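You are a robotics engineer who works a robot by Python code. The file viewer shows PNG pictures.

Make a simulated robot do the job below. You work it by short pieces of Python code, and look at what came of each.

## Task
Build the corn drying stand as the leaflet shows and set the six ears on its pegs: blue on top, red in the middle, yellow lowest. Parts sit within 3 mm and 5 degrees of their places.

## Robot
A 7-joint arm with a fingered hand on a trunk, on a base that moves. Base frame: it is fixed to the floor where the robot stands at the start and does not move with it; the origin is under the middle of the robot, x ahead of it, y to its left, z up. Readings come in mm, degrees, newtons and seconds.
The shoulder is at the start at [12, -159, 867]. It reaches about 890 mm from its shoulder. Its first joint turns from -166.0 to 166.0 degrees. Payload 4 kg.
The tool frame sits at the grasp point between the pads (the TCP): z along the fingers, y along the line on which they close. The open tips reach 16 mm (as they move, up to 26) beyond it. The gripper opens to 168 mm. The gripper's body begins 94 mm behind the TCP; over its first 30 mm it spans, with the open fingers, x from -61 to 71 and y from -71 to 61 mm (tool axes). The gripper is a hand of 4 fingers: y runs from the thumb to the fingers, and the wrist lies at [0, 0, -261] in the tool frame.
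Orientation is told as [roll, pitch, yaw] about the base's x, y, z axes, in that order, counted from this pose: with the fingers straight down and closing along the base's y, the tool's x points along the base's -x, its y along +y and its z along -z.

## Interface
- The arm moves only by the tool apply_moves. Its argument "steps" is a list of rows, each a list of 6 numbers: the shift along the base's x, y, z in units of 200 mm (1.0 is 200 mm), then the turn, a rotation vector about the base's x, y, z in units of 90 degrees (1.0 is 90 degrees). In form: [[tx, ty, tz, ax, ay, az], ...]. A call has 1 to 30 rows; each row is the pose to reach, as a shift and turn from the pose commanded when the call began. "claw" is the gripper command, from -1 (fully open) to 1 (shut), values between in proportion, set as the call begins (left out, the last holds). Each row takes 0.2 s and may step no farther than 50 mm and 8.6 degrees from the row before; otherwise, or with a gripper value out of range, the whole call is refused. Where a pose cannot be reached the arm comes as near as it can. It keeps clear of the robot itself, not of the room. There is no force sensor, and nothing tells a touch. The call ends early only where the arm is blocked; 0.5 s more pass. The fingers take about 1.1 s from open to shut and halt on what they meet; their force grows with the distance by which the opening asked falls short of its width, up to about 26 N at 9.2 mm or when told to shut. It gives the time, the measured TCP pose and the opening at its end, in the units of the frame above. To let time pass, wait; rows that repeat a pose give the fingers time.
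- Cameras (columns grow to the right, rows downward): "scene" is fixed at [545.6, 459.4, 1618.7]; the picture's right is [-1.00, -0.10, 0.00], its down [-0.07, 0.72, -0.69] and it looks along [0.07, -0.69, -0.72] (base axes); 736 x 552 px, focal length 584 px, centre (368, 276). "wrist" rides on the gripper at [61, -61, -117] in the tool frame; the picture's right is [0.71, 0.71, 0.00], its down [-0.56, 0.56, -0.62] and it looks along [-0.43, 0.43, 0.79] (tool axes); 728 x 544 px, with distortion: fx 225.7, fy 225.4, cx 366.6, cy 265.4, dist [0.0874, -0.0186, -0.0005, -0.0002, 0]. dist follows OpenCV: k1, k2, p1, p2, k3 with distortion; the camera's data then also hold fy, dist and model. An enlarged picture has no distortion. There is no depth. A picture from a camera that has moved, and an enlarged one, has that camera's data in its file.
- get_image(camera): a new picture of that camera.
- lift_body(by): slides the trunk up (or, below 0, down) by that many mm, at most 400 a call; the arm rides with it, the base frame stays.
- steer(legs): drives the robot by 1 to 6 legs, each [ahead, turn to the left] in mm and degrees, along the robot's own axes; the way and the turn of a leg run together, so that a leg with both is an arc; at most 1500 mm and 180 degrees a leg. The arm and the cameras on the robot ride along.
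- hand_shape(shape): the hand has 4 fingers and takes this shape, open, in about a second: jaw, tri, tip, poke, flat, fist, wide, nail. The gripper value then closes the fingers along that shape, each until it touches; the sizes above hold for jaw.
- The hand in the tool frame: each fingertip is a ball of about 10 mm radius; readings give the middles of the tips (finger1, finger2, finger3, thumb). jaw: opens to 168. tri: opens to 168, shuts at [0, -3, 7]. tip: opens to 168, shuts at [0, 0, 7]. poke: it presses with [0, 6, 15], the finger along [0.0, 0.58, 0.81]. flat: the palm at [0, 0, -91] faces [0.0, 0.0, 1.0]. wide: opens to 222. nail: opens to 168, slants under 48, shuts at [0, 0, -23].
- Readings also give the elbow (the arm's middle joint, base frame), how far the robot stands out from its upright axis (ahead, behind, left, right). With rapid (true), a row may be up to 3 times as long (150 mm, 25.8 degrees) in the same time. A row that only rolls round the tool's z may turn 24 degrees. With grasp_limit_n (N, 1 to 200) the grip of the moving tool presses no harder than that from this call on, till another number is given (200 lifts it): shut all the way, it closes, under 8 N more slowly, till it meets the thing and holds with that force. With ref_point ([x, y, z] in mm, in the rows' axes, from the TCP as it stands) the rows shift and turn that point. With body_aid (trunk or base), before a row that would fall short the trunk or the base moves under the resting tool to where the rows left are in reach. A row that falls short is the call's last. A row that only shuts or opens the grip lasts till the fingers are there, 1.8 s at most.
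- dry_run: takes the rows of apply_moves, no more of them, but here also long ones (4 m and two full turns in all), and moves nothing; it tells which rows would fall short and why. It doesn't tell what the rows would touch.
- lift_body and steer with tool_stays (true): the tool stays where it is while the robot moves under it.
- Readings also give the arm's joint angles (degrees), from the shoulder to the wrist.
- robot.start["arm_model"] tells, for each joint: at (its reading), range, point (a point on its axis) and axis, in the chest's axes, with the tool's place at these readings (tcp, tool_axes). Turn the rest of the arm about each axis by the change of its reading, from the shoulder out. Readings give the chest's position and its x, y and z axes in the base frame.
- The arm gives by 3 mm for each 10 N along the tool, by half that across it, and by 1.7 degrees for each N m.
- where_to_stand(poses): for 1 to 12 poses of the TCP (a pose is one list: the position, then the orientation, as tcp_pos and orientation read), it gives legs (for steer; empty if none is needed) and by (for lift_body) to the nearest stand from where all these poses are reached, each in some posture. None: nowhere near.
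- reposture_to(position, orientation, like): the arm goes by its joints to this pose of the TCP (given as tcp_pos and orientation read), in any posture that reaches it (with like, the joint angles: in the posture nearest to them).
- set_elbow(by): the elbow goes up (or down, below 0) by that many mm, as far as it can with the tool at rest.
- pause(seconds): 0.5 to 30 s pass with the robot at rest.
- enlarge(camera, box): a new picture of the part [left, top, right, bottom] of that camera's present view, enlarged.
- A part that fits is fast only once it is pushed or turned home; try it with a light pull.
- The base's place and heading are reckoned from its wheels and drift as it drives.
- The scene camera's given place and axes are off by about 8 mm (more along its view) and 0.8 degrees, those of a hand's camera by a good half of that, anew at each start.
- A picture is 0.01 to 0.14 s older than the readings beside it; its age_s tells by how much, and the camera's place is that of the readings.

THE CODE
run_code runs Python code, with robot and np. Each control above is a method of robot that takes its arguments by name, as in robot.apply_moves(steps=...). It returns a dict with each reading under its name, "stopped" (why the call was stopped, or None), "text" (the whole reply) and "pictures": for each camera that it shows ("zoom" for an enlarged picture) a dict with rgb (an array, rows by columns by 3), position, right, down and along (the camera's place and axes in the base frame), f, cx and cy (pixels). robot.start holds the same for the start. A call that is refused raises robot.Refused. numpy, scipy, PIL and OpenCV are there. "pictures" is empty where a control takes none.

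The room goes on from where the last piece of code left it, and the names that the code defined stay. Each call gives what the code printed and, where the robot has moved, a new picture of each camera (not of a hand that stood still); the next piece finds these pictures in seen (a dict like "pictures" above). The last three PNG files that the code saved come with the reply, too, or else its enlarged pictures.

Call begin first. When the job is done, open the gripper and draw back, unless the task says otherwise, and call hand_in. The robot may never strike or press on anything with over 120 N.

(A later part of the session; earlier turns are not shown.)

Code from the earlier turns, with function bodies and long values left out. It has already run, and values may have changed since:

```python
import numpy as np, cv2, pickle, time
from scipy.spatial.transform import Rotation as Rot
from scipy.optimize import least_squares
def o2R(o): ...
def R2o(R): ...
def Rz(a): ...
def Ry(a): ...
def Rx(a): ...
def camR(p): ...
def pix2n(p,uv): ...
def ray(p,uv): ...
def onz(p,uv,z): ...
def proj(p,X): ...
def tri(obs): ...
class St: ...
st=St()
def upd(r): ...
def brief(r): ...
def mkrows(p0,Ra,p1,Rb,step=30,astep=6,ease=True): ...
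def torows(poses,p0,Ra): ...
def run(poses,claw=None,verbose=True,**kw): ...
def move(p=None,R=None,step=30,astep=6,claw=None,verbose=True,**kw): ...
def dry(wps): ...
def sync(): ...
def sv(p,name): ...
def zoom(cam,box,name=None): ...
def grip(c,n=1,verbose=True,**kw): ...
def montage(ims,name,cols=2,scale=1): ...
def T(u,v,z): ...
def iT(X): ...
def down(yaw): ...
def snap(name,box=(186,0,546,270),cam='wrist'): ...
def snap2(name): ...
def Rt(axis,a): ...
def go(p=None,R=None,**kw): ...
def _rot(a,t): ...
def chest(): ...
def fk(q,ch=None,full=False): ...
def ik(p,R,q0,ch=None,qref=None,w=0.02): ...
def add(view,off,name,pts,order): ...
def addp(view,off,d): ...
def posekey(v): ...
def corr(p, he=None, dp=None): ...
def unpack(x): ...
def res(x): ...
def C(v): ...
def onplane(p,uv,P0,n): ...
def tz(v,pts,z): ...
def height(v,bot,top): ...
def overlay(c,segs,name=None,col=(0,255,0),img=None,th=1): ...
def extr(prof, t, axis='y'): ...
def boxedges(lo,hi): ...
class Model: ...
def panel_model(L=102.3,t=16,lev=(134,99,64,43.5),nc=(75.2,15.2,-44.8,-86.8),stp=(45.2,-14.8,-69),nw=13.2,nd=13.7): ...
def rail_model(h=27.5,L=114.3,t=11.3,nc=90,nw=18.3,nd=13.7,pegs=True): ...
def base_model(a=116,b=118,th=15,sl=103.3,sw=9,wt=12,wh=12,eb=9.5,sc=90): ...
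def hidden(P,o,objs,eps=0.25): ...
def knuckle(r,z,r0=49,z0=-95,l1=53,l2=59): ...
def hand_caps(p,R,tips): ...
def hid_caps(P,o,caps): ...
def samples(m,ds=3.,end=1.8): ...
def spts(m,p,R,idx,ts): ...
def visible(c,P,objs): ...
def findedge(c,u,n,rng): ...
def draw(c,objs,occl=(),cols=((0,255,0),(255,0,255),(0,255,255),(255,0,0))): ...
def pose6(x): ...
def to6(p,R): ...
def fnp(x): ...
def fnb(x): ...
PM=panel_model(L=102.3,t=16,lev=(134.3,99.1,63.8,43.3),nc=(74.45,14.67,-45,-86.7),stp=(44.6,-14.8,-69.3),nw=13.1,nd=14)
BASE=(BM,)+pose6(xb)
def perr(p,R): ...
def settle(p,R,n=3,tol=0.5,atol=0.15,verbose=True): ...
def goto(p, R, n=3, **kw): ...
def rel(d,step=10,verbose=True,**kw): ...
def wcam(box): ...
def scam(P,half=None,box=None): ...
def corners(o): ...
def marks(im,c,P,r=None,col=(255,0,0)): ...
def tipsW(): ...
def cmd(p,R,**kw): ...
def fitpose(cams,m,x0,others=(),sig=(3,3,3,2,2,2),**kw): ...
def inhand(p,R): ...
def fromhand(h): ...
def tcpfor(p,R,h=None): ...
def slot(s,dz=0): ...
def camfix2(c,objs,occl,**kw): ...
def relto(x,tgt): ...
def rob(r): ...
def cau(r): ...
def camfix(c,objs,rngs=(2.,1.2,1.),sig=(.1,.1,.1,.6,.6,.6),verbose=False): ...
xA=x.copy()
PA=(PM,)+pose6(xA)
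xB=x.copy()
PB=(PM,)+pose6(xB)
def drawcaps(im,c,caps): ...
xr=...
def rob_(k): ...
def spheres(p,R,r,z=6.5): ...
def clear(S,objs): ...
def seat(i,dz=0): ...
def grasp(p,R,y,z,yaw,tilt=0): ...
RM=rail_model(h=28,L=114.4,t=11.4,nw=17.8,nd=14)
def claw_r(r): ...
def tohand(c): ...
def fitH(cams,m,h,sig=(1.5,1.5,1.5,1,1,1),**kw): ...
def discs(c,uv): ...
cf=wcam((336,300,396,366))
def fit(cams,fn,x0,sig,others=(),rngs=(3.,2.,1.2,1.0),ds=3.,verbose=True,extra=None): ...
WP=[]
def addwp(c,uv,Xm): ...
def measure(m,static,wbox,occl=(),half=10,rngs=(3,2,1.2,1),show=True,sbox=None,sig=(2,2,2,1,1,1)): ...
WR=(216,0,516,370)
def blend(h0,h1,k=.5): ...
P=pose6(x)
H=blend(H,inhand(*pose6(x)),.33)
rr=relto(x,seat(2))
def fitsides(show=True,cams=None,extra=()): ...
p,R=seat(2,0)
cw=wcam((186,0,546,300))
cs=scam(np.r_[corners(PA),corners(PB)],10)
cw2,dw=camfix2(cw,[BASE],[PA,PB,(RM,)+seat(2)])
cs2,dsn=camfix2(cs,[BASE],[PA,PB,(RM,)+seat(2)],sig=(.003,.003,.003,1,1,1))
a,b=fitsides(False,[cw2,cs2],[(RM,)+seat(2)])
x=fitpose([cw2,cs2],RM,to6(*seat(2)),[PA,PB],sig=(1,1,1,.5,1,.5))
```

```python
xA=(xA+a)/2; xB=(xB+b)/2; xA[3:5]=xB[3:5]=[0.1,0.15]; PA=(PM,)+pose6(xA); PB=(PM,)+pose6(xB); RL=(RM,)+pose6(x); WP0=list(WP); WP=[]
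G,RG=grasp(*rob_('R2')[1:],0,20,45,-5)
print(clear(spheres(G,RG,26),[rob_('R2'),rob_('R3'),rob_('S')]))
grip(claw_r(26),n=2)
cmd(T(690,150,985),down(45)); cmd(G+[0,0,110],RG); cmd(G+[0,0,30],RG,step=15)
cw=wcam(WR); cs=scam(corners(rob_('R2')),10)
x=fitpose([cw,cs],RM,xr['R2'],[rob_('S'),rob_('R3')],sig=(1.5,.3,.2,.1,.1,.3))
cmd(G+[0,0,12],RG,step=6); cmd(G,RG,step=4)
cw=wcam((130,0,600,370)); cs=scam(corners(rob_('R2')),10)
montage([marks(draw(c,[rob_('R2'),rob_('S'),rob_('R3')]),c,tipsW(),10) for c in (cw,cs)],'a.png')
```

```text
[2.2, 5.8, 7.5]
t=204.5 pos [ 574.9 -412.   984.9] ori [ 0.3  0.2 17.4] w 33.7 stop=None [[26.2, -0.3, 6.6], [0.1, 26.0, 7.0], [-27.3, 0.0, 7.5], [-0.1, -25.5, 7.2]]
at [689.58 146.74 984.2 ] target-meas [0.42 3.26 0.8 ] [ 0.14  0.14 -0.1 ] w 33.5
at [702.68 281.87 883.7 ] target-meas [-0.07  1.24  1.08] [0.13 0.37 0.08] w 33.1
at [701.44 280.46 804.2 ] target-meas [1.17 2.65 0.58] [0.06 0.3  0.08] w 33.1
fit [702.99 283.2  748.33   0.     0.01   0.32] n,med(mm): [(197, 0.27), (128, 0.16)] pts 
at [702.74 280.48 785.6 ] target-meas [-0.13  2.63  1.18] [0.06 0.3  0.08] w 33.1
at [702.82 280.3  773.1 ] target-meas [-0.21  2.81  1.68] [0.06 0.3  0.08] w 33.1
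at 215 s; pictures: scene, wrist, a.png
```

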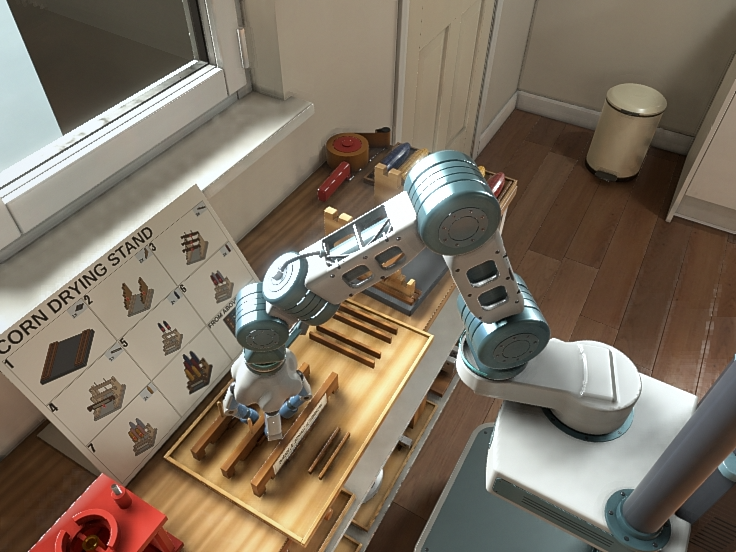

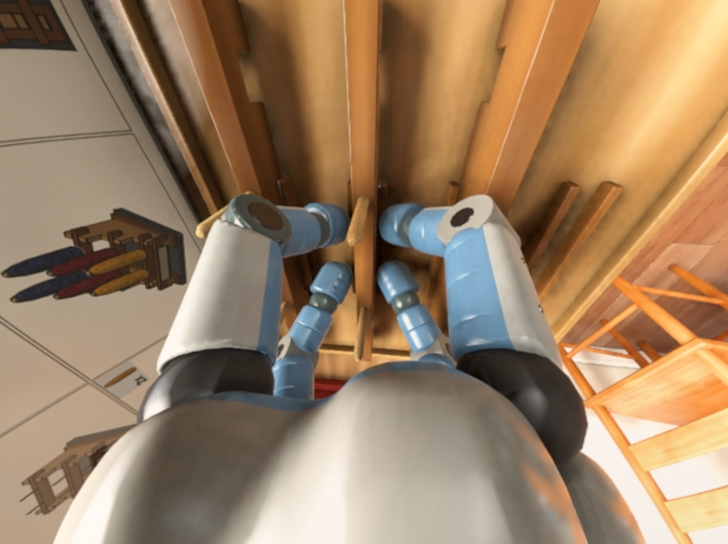

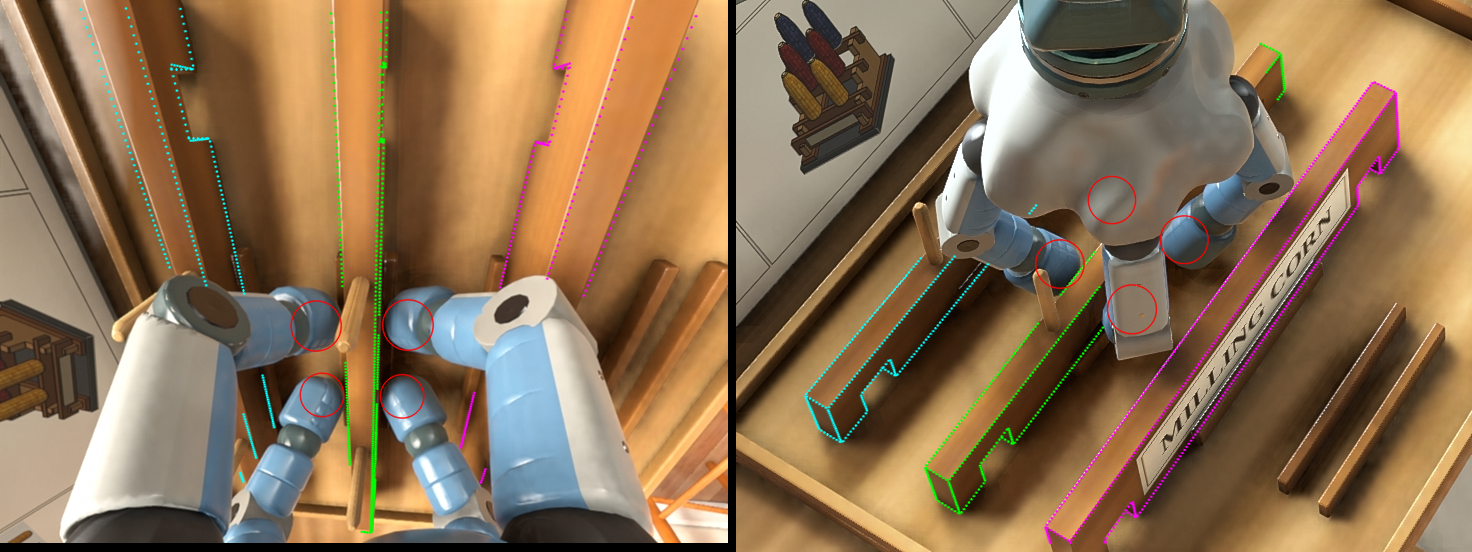

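```python
rel((0,1,1.5))
grip(1.0,n=2,grasp_limit_n=20)
cw=wcam(WR); cs=scam(corners(rob_('R2')),10)
x=fitpose([cw,cs],RM,xr['R2'],[rob_('S'),rob_('R3')],sig=(1.5,.5,.5,.5,2,.5)); H=inhand(*pose6(x))
rel((0,0,10),step=4); rel((0,0,60),step=12)
xp=to6(*fromhand(H)); cw=wcam(WR); cs=scam(corners((RM,)+pose6(xp)),10)
x=fitpose([cw,cs],RM,xp,sig=(1,.5,.5,1,2,.5)); print(xp); H=inhand(*pose6(x))
cmd(T(700,230,985),st.cR)
cmd(*tcpfor(*seat(1,120)),step=25); cmd(*tcpfor(*seat(1,38)),step=15); print(st.last['joint angles'])
x=measure(RM,[PA,PB,RL],WR,[BASE],half=14); print('rel',relto(x,seat(1)))
def pegviews(x):
    global cn,cf
    cn=wcam((316,170,416,250)); cf=wcam((326,296,406,366)); h=inhand(*pose6(x))
    ims=[]
    for c,qs in ((cn,([0,-42,28],[0,-42,68])),(cf,([0,42,28],[0,42,68],[0,114.4,28]))):
        P=[h[0]+h[1]@q for q in qs]; print(proj(tohand(c),P)); ims.append(marks(c['rgb'].copy(),tohand(c),P))
    montage(ims,'b.png')
pegviews(x)
```

```text
at [702.38 281.31 775.9 ] cmd-meas [0.53 2.8  0.38] [0.06 0.3  0.08] w 33.1
t=216.3 pos [754.8 -21.9 775.6] ori [-3.9 -3.6 21.9] w 20.6 stop=None [[20.5, 0.0, 6.1], [-0.2, 21.2, 6.6], [-15.3, -0.5, 4.3], [-0.5, -15.2, 4.3]]
fit [701.79 282.62 748.36   0.29   2.01  -0.42] n,med(mm): [(83, 0.15), (70, 0.35)] pts 
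at [701.74 281.79 786.1 ] cmd-meas [1.18 2.32 0.18] [0.13 0.37 0.08] w 20.6
at [702.32 283.46 848.5 ] cmd-meas [ 0.6   0.65 -2.22] [0.13 0.37 0.08] w 20.4
fit [703.69 284.74 821.48   0.24   0.8   -0.3 ] n,med(mm): [(90, 0.24), (95, 0.31)] pts 
[703.21 285.22 821.27   0.36   1.94  -0.42]
at [701.9  229.52 985.2 ] target-meas [-1.9   0.48 -0.2 ] [0.28 0.37 0.09] w 20.6
at [ 727.02 -175.35  979.  ] target-meas [-0.15  1.14  1.7 ] [ 0.24 -0.04 -0.08] w 20.4
at [ 726.23 -175.8   897.9 ] target-meas [0.64 1.59 0.8 ] [ 0.24 -0.04 -0.08] w 20.3
[28.7, -10.6, -2.0, 110.5, -2.5, 65.3, -147.3]
fit [ 727.3  -178.32  869.31   -2.18   -2.33   -4.93] n,med(mm): [(77, 0.28), (112, 0.71)] pts 
wrist fix [-0.03  0.02  0.03] [-0.05 -0.01  0.09] scene fix [ 0.68  0.02 -0.08] pred [ 728.03 -174.86  870.89   -0.24    0.02   -4.06]
rel [-1.01 -5.25 35.61 -2.18 -2.33 -0.78]
[[365.56 156.66]
 [318.65 434.05]]
[[343.13  40.88]
 [304.8  422.91]
 [332.55 437.1 ]]
at 229 s; pictures: scene, wrist, a.png, b.png
```

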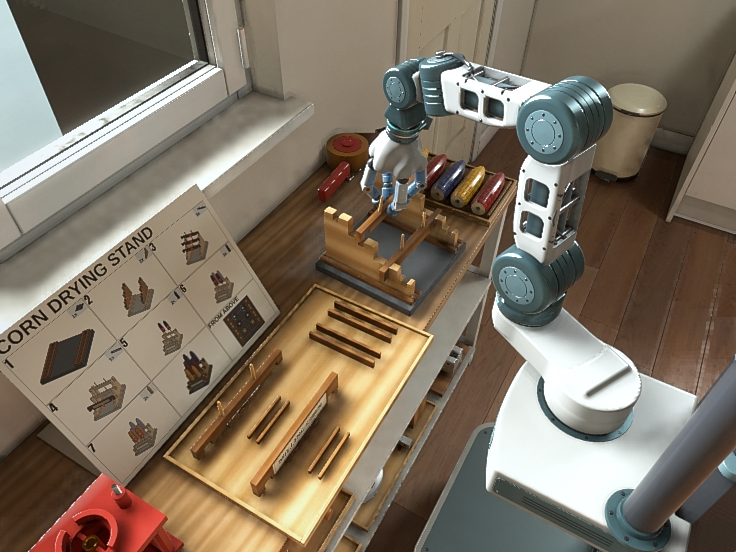

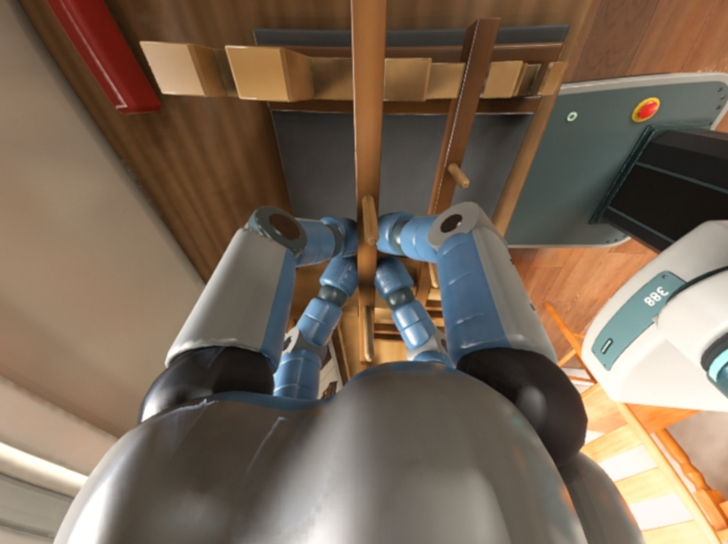

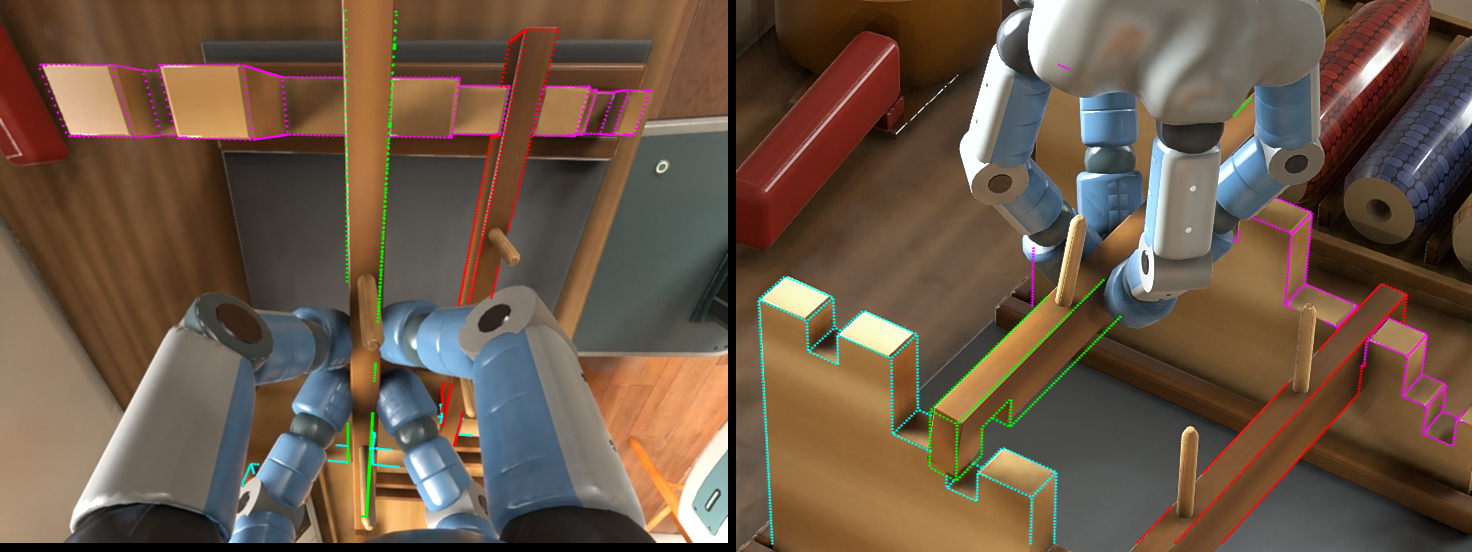

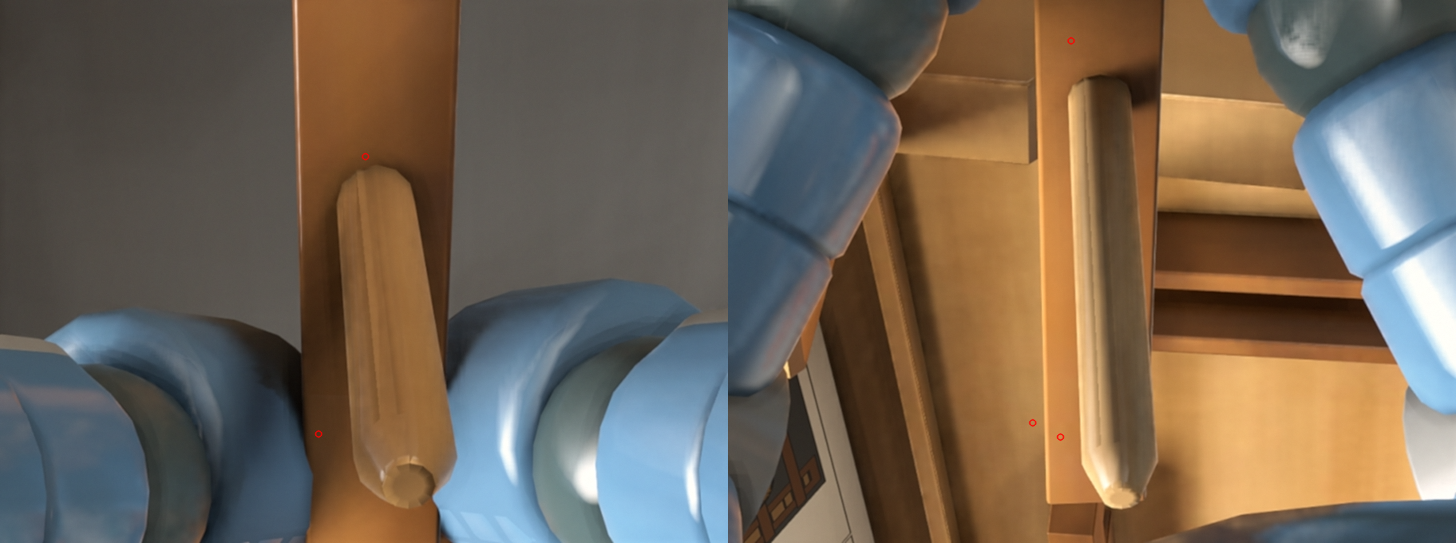

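```python
def setpegs(nb,nt,fb,ft,fe=None):
    global WP,H
    WP=[]; addwp(cn,nb,(0,-42,28)); addwp(cn,nt,(0,-42,68)); addwp(cf,np.array(fb)-[728,0],(0,42,28)); addwp(cf,np.array(ft)-[728,0],(0,42,68))
    if fe is not None: addwp(cf,np.array(fe)-[728,0],(0,114.4,28))
    c=tohand(cn); h=H
    def f(x):
        p=h[0]+h[1]@x[:3]; R=h[1]@Rot.from_rotvec(x[3:],degrees=True).as_matrix(); r=[]
        for n,X in WP:
            q=(p+R@X-c['position'])@camR(c); r+=list((q[:2]/q[2]-n[:2])*q[2]/.3)
        return np.r_[r,x/[3,3,2,3,10,3]]
    s=least_squares(f,np.zeros(6)); print('peg fit',s.x,s.fun[:-6]*.3)
    H=(h[0]+h[1]@s.x[:3],h[1]@Rot.from_rotvec(s.x[3:],degrees=True).as_matrix())
setpegs((375,203),(408,484),(1100,95),(1124,494),(1096,503))
x=measure(RM,[PA,PB,RL],WR,[BASE],half=14); print('rel',relto(x,seat(1)))
H=inhand(*pose6(x)); BIAS=T(0.5,1.0,0.5)
cmd(*tcpfor(*seat(1,36)),step=5,astep=2)
x=measure(RM,[PA,PB,RL],WR,[BASE],half=14); print('rel',relto(x,seat(1)))
pegviews(x)
```

```text
peg fit [ 0.42 -0.02  2.09 -0.43 -8.54  0.6 ] [ 0.01  0.    0.08 -0.09 -0.07  0.3  -0.1  -0.14  0.09 -0.11]
fit [ 728.65 -174.84  872.93   -0.69   -8.78   -3.48] n,med(mm): [(161, 0.26), (118, 0.14)] pts [-0.09  0.06  0.16 -0.1  -0.33  0.32 -0.17 -0.16 -0.29 -0.05]
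wrist fix [-0.03  0.02  0.03] [-0.05 -0.01  0.07] scene fix [ 0.69  0.03 -0.08] pred [ 728.45 -174.9   872.98   -0.72   -8.52   -3.39]
rel [ 0.09 -1.68 39.23 -0.69 -8.78  0.67]
at [ 729.74 -176.34  894.8 ] target-meas [ 0.32  1.68 -0.07] [ 0.15  0.14 -0.24] w 20.3
fit [ 728.83 -173.08  869.23   -0.13    0.09   -3.84] n,med(mm): [(164, 0.28), (126, 0.16)] pts [-0.07  0.19  0.06 -0.14 -0.11  0.29 -0.07 -0.32  0.06 -0.06]
wrist fix [-0.01  0.01  0.02] [ 0.03  0.65 -0.13] scene fix [ 0.66  0.02 -0.08] pred [ 728.42 -174.91  869.77   -0.14   -0.15   -3.9 ]
rel [ 0.13  0.09 35.53 -0.13  0.09  0.31]
[[374.67 212.78]
 [409.67 489.79]]
[[371.69 101.32]
 [395.99 492.15]
 [369.56 504.08]]
at 231 s; pictures: scene, wrist, a.png, b.png
```

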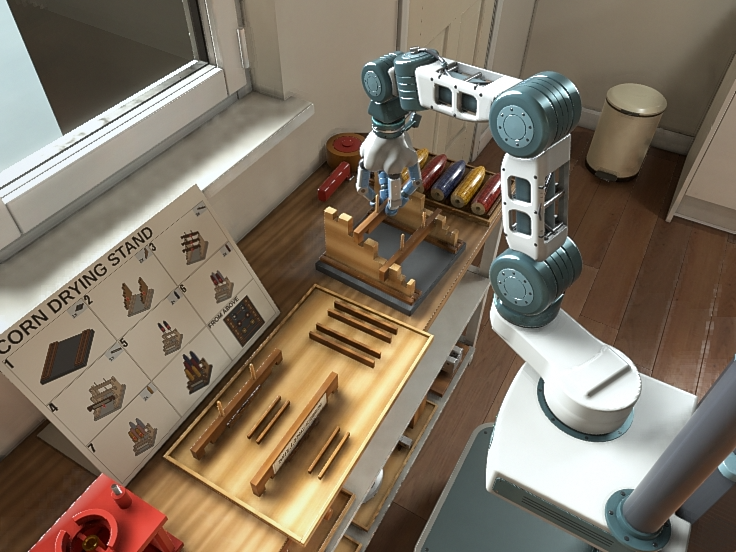

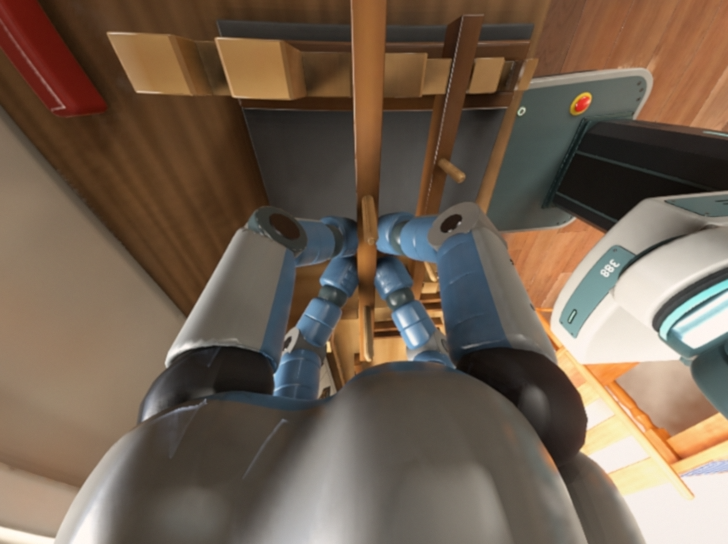

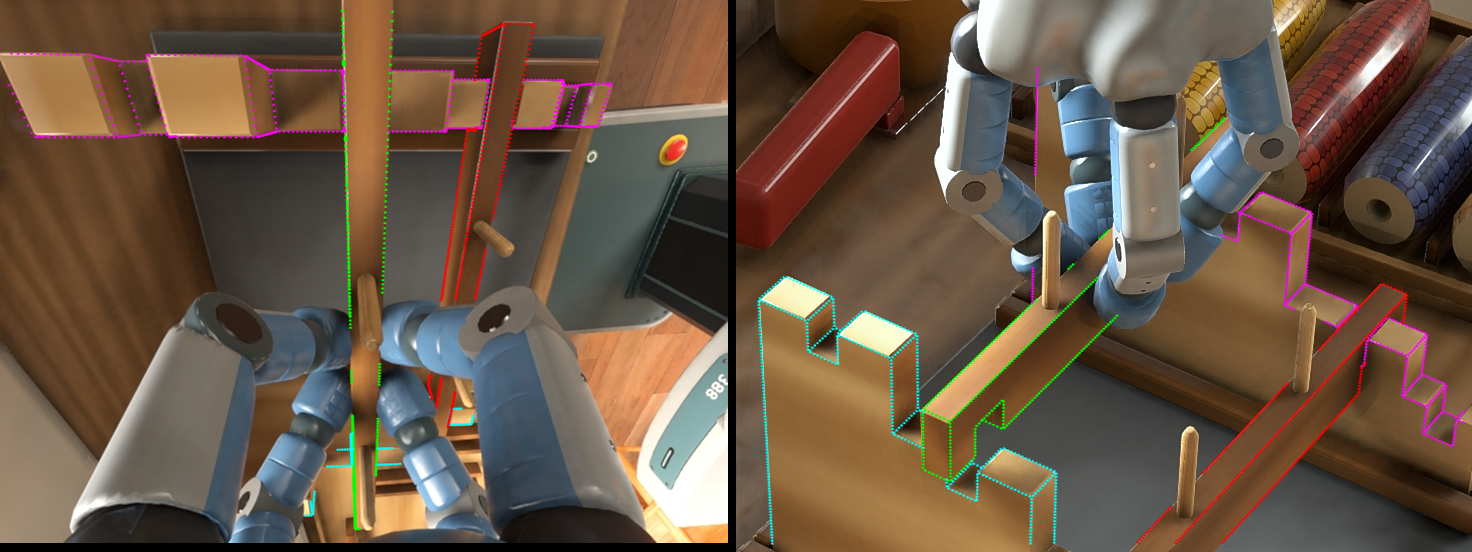

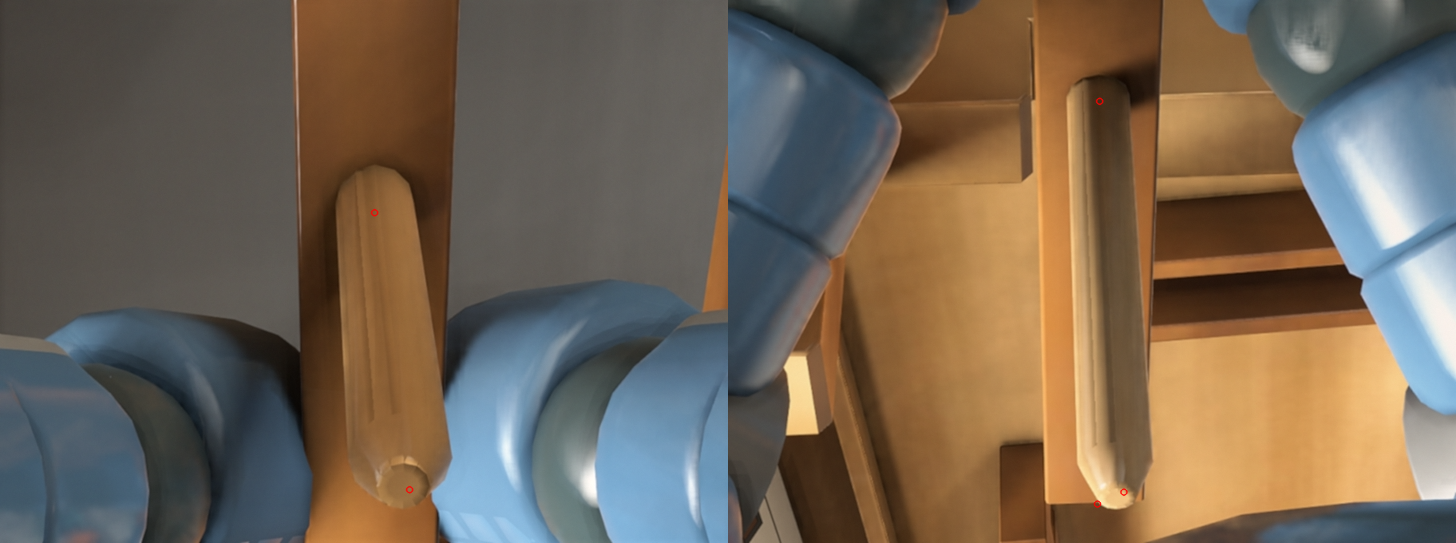

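```python
def seatv(i,dz,dv=-0.9):
    p,R=seat(i,dz); return p+R@[0,dv,0],R
H=blend(H,inhand(*pose6(x)))
cmd(*tcpfor(*seatv(1,18)),step=4)
x=measure(RM,[PA,PB,RL],WR,[BASE],half=14); rr=relto(x,seat(1)); print('rel',rr)
P=pose6(x); sv(scam([P[0]+P[1]@[0,90,10]],22),'b.png')
H=blend(H,inhand(*pose6(x)),.33)
assert np.abs(rr[:2]).max()<2.5
cmd(*tcpfor(*seatv(1,10)),step=3)
x=measure(RM,[PA,PB,RL],WR,[BASE],half=14); rr=relto(x,seat(1)); print('rel',rr)
sv(scam([P[0]+P[1]@[0,90,10]],22),'c.png'); fitsides(False,extra=[(RM,)+fromhand(H),RL]);
```

```text
at [ 730.23 -177.22  877.4 ] target-meas [-0.49  0.75 -0.4 ] [ 0.29  0.16 -0.38] w 20.7
fit [ 728.77 -175.57  852.24   -0.29   -0.17   -3.91] n,med(mm): [(163, 0.27), (120, 0.15)] pts [-0.11  0.14  0.16 -0.05 -0.29  0.33 -0.11 -0.18 -0.21 -0.06]
wrist fix [ 0.04  0.01 -0.02] [0.08 1.05 0.04] scene fix [ 0.67  0.07 -0.05] pred [ 729.17 -174.94  852.09   -0.27   -0.17   -3.76]
rel [ 0.26 -2.4  18.54 -0.29 -0.17  0.24]
at [ 729.25 -176.23  867.6 ] target-meas [ 0.62 -0.04  1.34] [ 0.29  0.15 -0.33] w 20.6
fit [ 728.65 -173.87  842.57   -0.13   -0.17   -3.92] n,med(mm): [(161, 0.3), (108, 0.16)] pts [-0.11  0.26  0.18 -0.1  -0.3   0.32 -0.1  -0.32 -0.24 -0.03]
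wrist fix [ 0.02  0.   -0.03] [ 0.15  1.01 -0.01] scene fix [ 0.84  1.03 -0.05] pred [ 728.06 -174.16  842.34   -0.28   -0.17   -3.81]
rel [ 0.02 -0.71  8.88 -0.13 -0.17  0.22]
A [-1.15 -0.26 -0.32  0.56  0.23  0.05] B [-0.37  0.53 -0.05  0.83  0.28 -0.07]
at 235 s; pictures: scene, wrist, b.png, a.png, c.png
```

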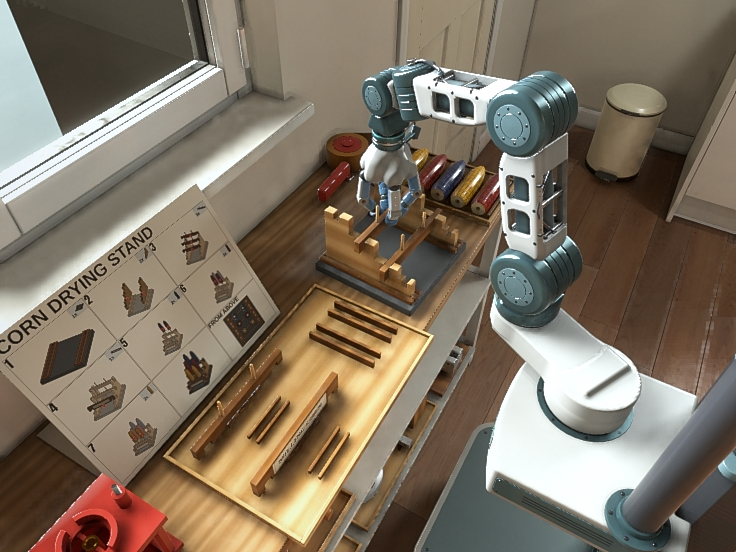

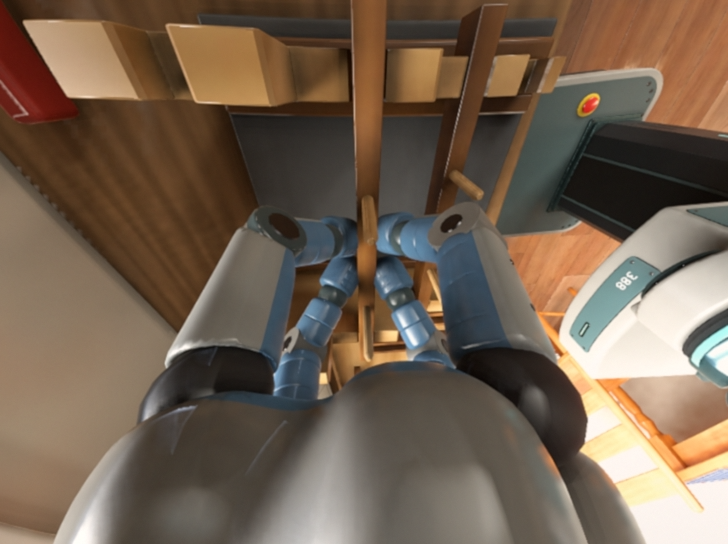

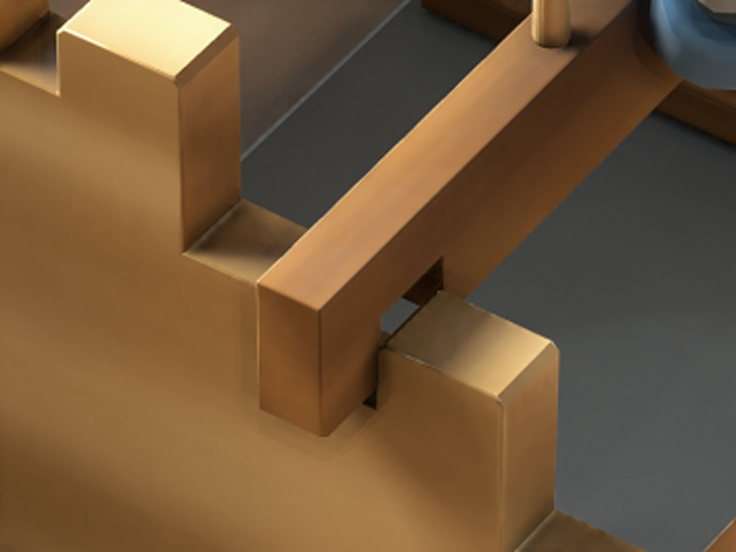

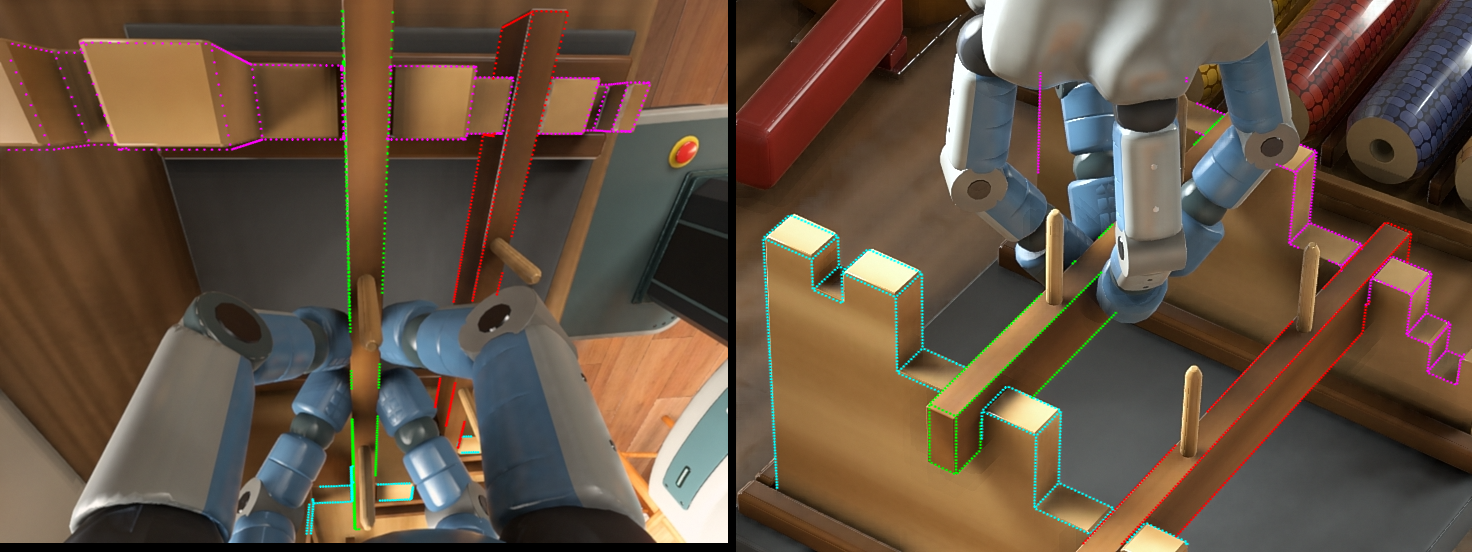

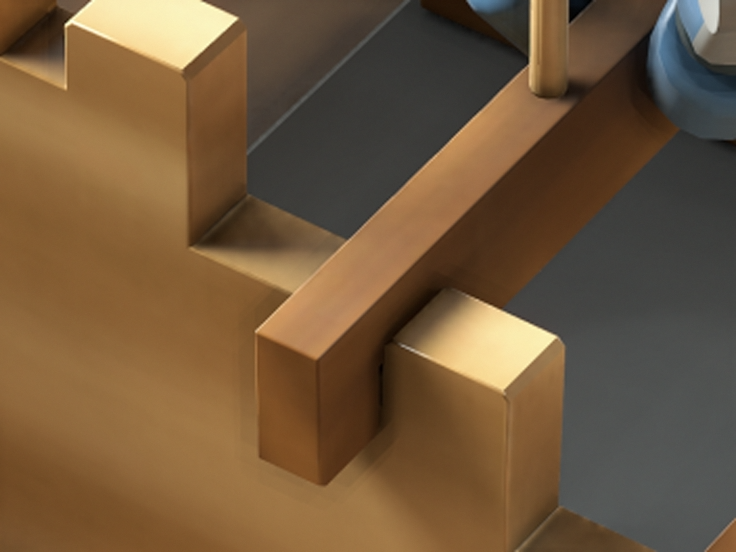

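```python
cmd(*tcpfor(*seatv(1,5,0.1)),step=3); cmd(*tcpfor(*seatv(1,0.3,0.1)),step=3)
x=measure(RM,[PA,PB,RL],WR,[BASE],half=14,show=False); rr=relto(x,seat(1)); print('rel',rr)
assert rr[2]<2.5
grip(claw_r(22),n=2); grip(claw_r(27),n=2)
rel((0,0,20),step=7); rel((0,0,55),step=12)
cmd(T(700,-150,1000),down(41))
RAILS={2:RL}
def survey(new=None,m=RM,show=True):
    global xA,xB,PA,PB
    if new is not None: RAILS[new]=(m,)+seat(new,0.8)
    cw=wcam((186,0,546,300)); cs=scam(np.r_[corners(PA),corners(PB)],14)
    oc=[PA,PB]+list(RAILS.values())
    cw2,dw=camfix2(cw,[BASE],oc); cs2,dsn=camfix2(cs,[BASE],oc,sig=(.003,.003,.003,1,1,1)); print(iT(dw[:3]),iT(dw[3:]),iT(dsn[3:]))
    a,b=fitsides(False,[cw2,cs2],list(RAILS.values()))
    xA=(xA+a)/2; xB=(xB+b)/2; PA=(PM,)+pose6(xA); PB=(PM,)+pose6(xB)
    for i,o in RAILS.items():
        x=fitpose([cw2,cs2],o[0],to6(*o[1:]),[PA,PB]+[q for j,q in RAILS.items() if j!=i],sig=(1,1,1,.5,1,.5),verbose=False); print('rail',i,relto(x,seat(i))); RAILS[i]=(o[0],)+pose6(x)
    if show: montage([draw(c,list(RAILS.values())+[PA,PB,BASE]) for c in (cw2,cs2)],'a.png')
survey(1)
```

```text
at [ 729.04 -175.99  865.6 ] target-meas [ 0.9   0.72 -1.66] [ 0.29  0.15 -0.13] w 20.5
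at [ 728.25 -176.67  860.2 ] target-meas [ 1.7   1.4  -0.96] [ 0.22  0.09 -0.43] w 20.7
fit [ 728.04 -175.48  835.55   -0.53   -0.35   -3.8 ] n,med(mm): [(154, 0.21), (90, 0.48)] pts [-0.2  -0.43  0.17 -0.11 -0.45  0.42 -0.19  0.36 -0.43  0.1 ]
wrist fix [ 0.06 -0.06 -0.02] [0.58 1.03 0.19] scene fix [ 0.83  0.93 -0.01] pred [ 727.02 -174.56  834.94   -0.21   -0.1    -3.71]
rel [-0.48 -2.36  1.85 -0.53 -0.35  0.34]
t=237.7 pos [ 597.5 -452.5  859.8] ori [ 1.5  1.9 17.6] w 25.2 stop=None [[21.2, 0.0, 4.7], [0.4, 21.2, 6.5], [-18.1, -0.6, 6.2], [0.3, -19.0, 5.8]]
t=238.6 pos [ 598.9 -453.7  860.2] ori [ 1.5  1.9 17.6] w 35.2 stop=None [[27.5, -0.2, 5.8], [-0.4, 27.6, 6.8], [-27.3, -0.5, 7.4], [-0.4, -27.5, 6.4]]
at [ 730.33 -177.94  878.5 ] cmd-meas [0.12 3.67 1.24] [ 0.29  0.15 -0.23] w 35.4
at [ 730.77 -176.44  934.7 ] cmd-meas [-0.32  2.17  0.04] [ 0.16  0.3  -0.33] w 35.4
at [ 702.82 -151.3   999.1 ] target-meas [-2.82  1.3   0.9 ] [-0.07  0.08 -0.2 ] w 35.4
[-0.04  0.01  0.03] [-0.08 -0.3   0.19] [ 0.62 -0.01  0.18]
A [-0.96  0.38  0.06  0.08  0.24 -0.06] B [ 0.04  0.97 -0.34  0.45  0.25  0.15]
rail 2 [-0.42  0.57  0.82  0.07 -0.34  0.01]
rail 1 [-0.88  0.95  1.46 -0.01  0.69  0.17]
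at 243 s; pictures: scene, wrist, a.png
```

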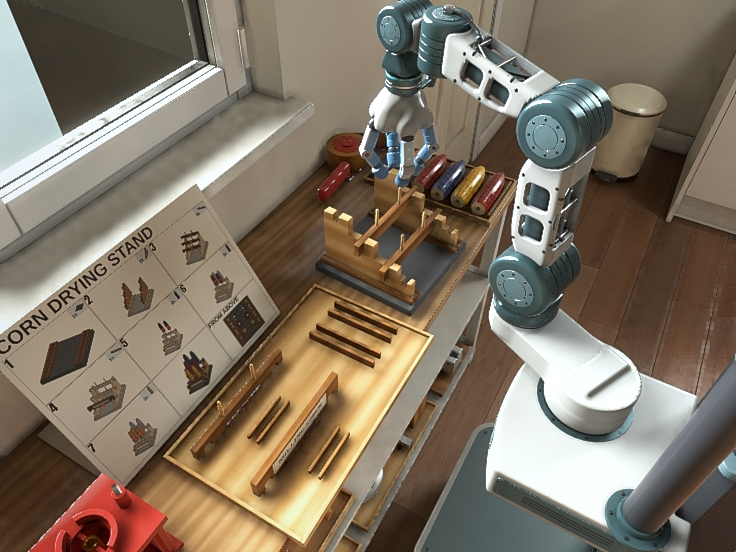

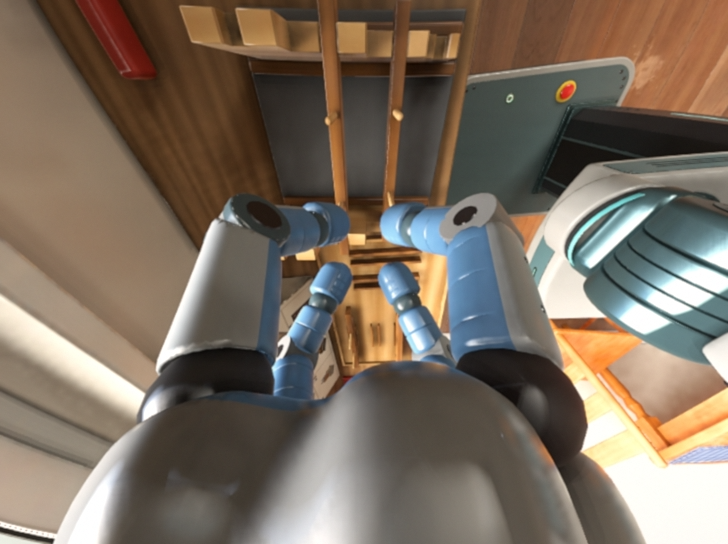

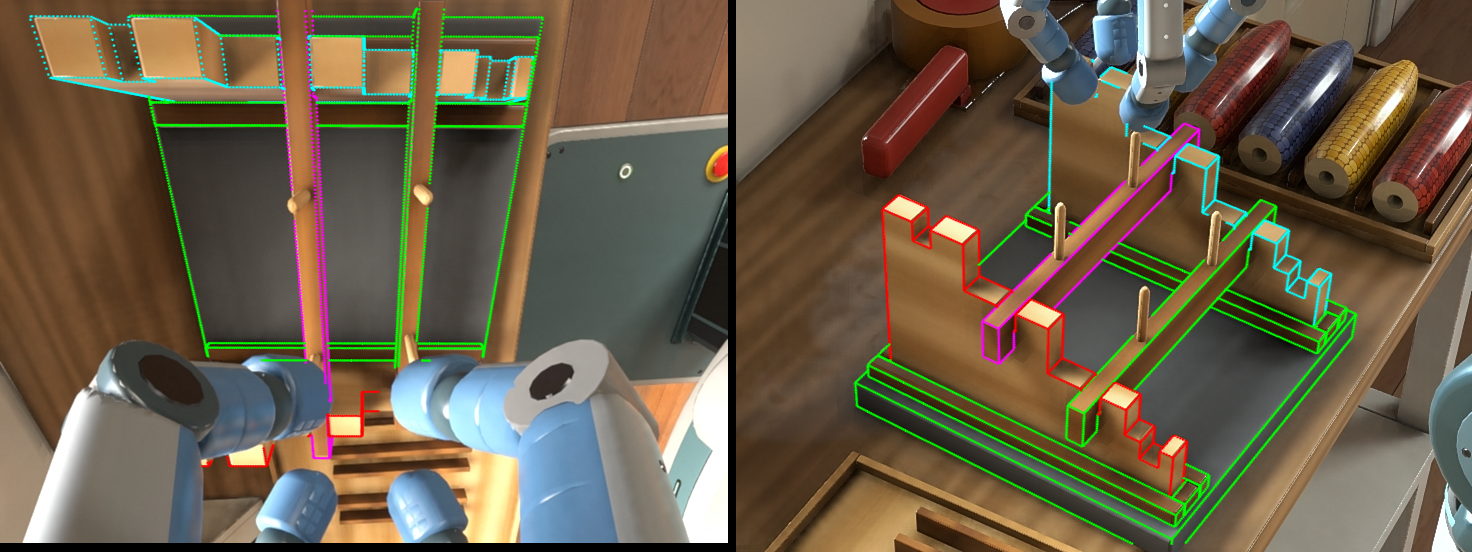

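```python
def cmd(p,R,learn=0.35,**kw):
    global BIAS
    kw.setdefault('verbose',False); r=go(np.array(p)+BIAS,R,**kw)
    e,ea=perr(np.array(p),R); print('at',iT(st.p),'target-meas',iT(e),iT(ea),'w',r['gripper_width'])
    BIAS=BIAS+learn*np.clip(e,-3,3); return r
BIAS=T(0,2,0.6); WP=[]
G,RG=grasp(*rob_('R3')[1:],0,20.5,45,0)
cmd(T(720,150,1000),down(45)); cmd(G+[0,0,110],RG); cmd(G+[0,0,30],RG,step=15)
cw=wcam(WR); cs=scam(corners(rob_('R3')),10)
x=fitpose([cw,cs],RM,xr['R3'],[rob_('S')],sig=(1.5,.3,.2,.1,.1,.3))
cmd(G+[0,0,12],RG,step=6); cmd(G,RG,step=4)
cw=wcam((130,0,600,370)); cs=scam(corners(rob_('R3')),10)
montage([marks(draw(c,[rob_('R3'),rob_('S')]),c,tipsW(),10) for c in (cw,cs)],'a.png')
```

```text
at [ 719.58  149.97 1001.6 ] target-meas [ 0.42  0.03 -1.6 ] [-0.14  0.28 -0.1 ] w 35.4
at [761.74 284.   883.5 ] target-meas [ 1.31 -0.5   1.79] [-0.07  0.21  0.06] w 35.4
at [763.93 283.97 805.  ] target-meas [-0.88 -0.47  0.29] [-0.07  0.21  0.06] w 35.4
fit [762.98 283.37 748.56   0.06  -0.01   0.27] n,med(mm): [(145, 0.16), (155, 0.34)] pts 
at [764.22 284.31 787.7 ] target-meas [-1.17 -0.81 -0.41] [-0.07  0.21  0.06] w 35.4
at [762.48 283.78 774.7 ] target-meas [ 0.56 -0.28  0.59] [-0.07  0.21  0.06] w 35.4
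at 253 s; pictures: scene, wrist, a.png
```

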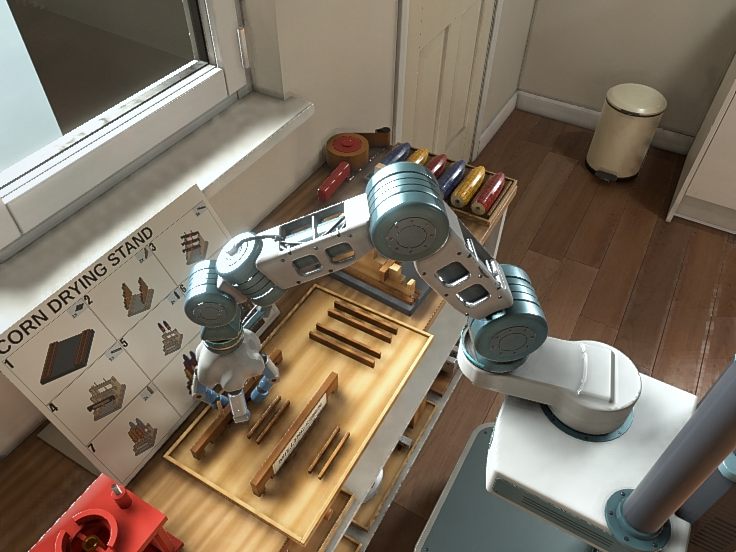

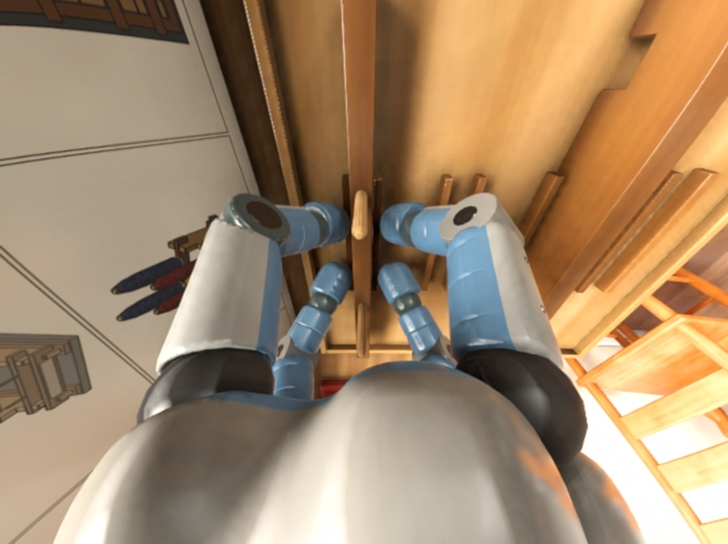

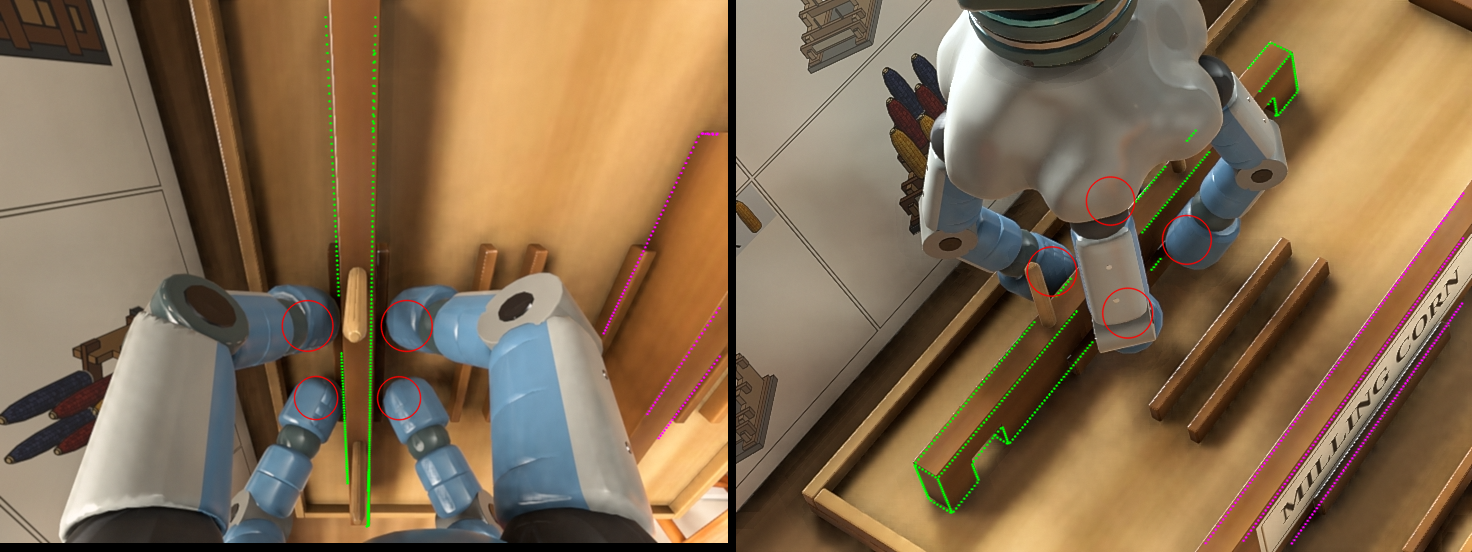

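```python
rel((0.6,0,0.5))
grip(1.0,n=2,grasp_limit_n=20)
cw=wcam(WR); cs=scam(corners(rob_('R3')),10)
x=fitpose([cw,cs],RM,xr['R3'],[rob_('S')],sig=(1.5,.5,.5,.5,2,.5)); H=inhand(*pose6(x))
rel((0,0,10),step=4); rel((0,0,60),step=12)
cmd(T(740,230,1000),st.cR)
cmd(*tcpfor(*seat(0,110)),step=25); cmd(*tcpfor(*seat(0,40)),step=15); print(st.last['joint angles'])
pegviews(to6(*fromhand(H)))
```

```text
at [762.3  284.46 776.  ] cmd-meas [1.23 0.43 0.42] [-0.07  0.21  0.06] w 35.4
t=254.9 pos [812.3 -42.9 775.7] ori [-0.1 -0.2 21.9] w 23.6 stop=None [[17.7, 0.3, 5.0], [0.0, 17.4, 5.2], [-19.1, -0.1, 6.2], [0.3, -17.8, 4.6]]
fit [762.46 284.89 749.68   0.77  -0.68  -0.21] n,med(mm): [(117, 0.13), (145, 0.35)] pts 
at [762.88 283.62 786.6 ] cmd-meas [ 0.65  1.27 -0.18] [-0.07  0.21  0.06] w 23.5
at [762.98 283.88 845.9 ] cmd-meas [0.55 1.01 0.52] [-0.07  0.21  0.06] w 23.9
at [ 739.76  229.95 1000.2 ] target-meas [ 0.24  0.05 -0.2 ] [-0.07  0.21  0.06] w 23.8
at [ 787.36 -177.46 1004.7 ] target-meas [0.86 0.24 0.06] [0.45 0.16 0.14] w 24.0
at [ 787.6 -175.5  934.7] target-meas [ 0.62 -1.72  0.06] [0.1  0.12 0.04] w 23.6
[18.2, 10.6, 30.4, 59.5, -80.4, 90.9, -79.7]
[[344.77 187.65]
 [345.17 454.55]]
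[[337.84  98.88]
 [337.18 494.06]
 [335.91 514.13]]
at 267 s; pictures: scene, wrist, b.png
```

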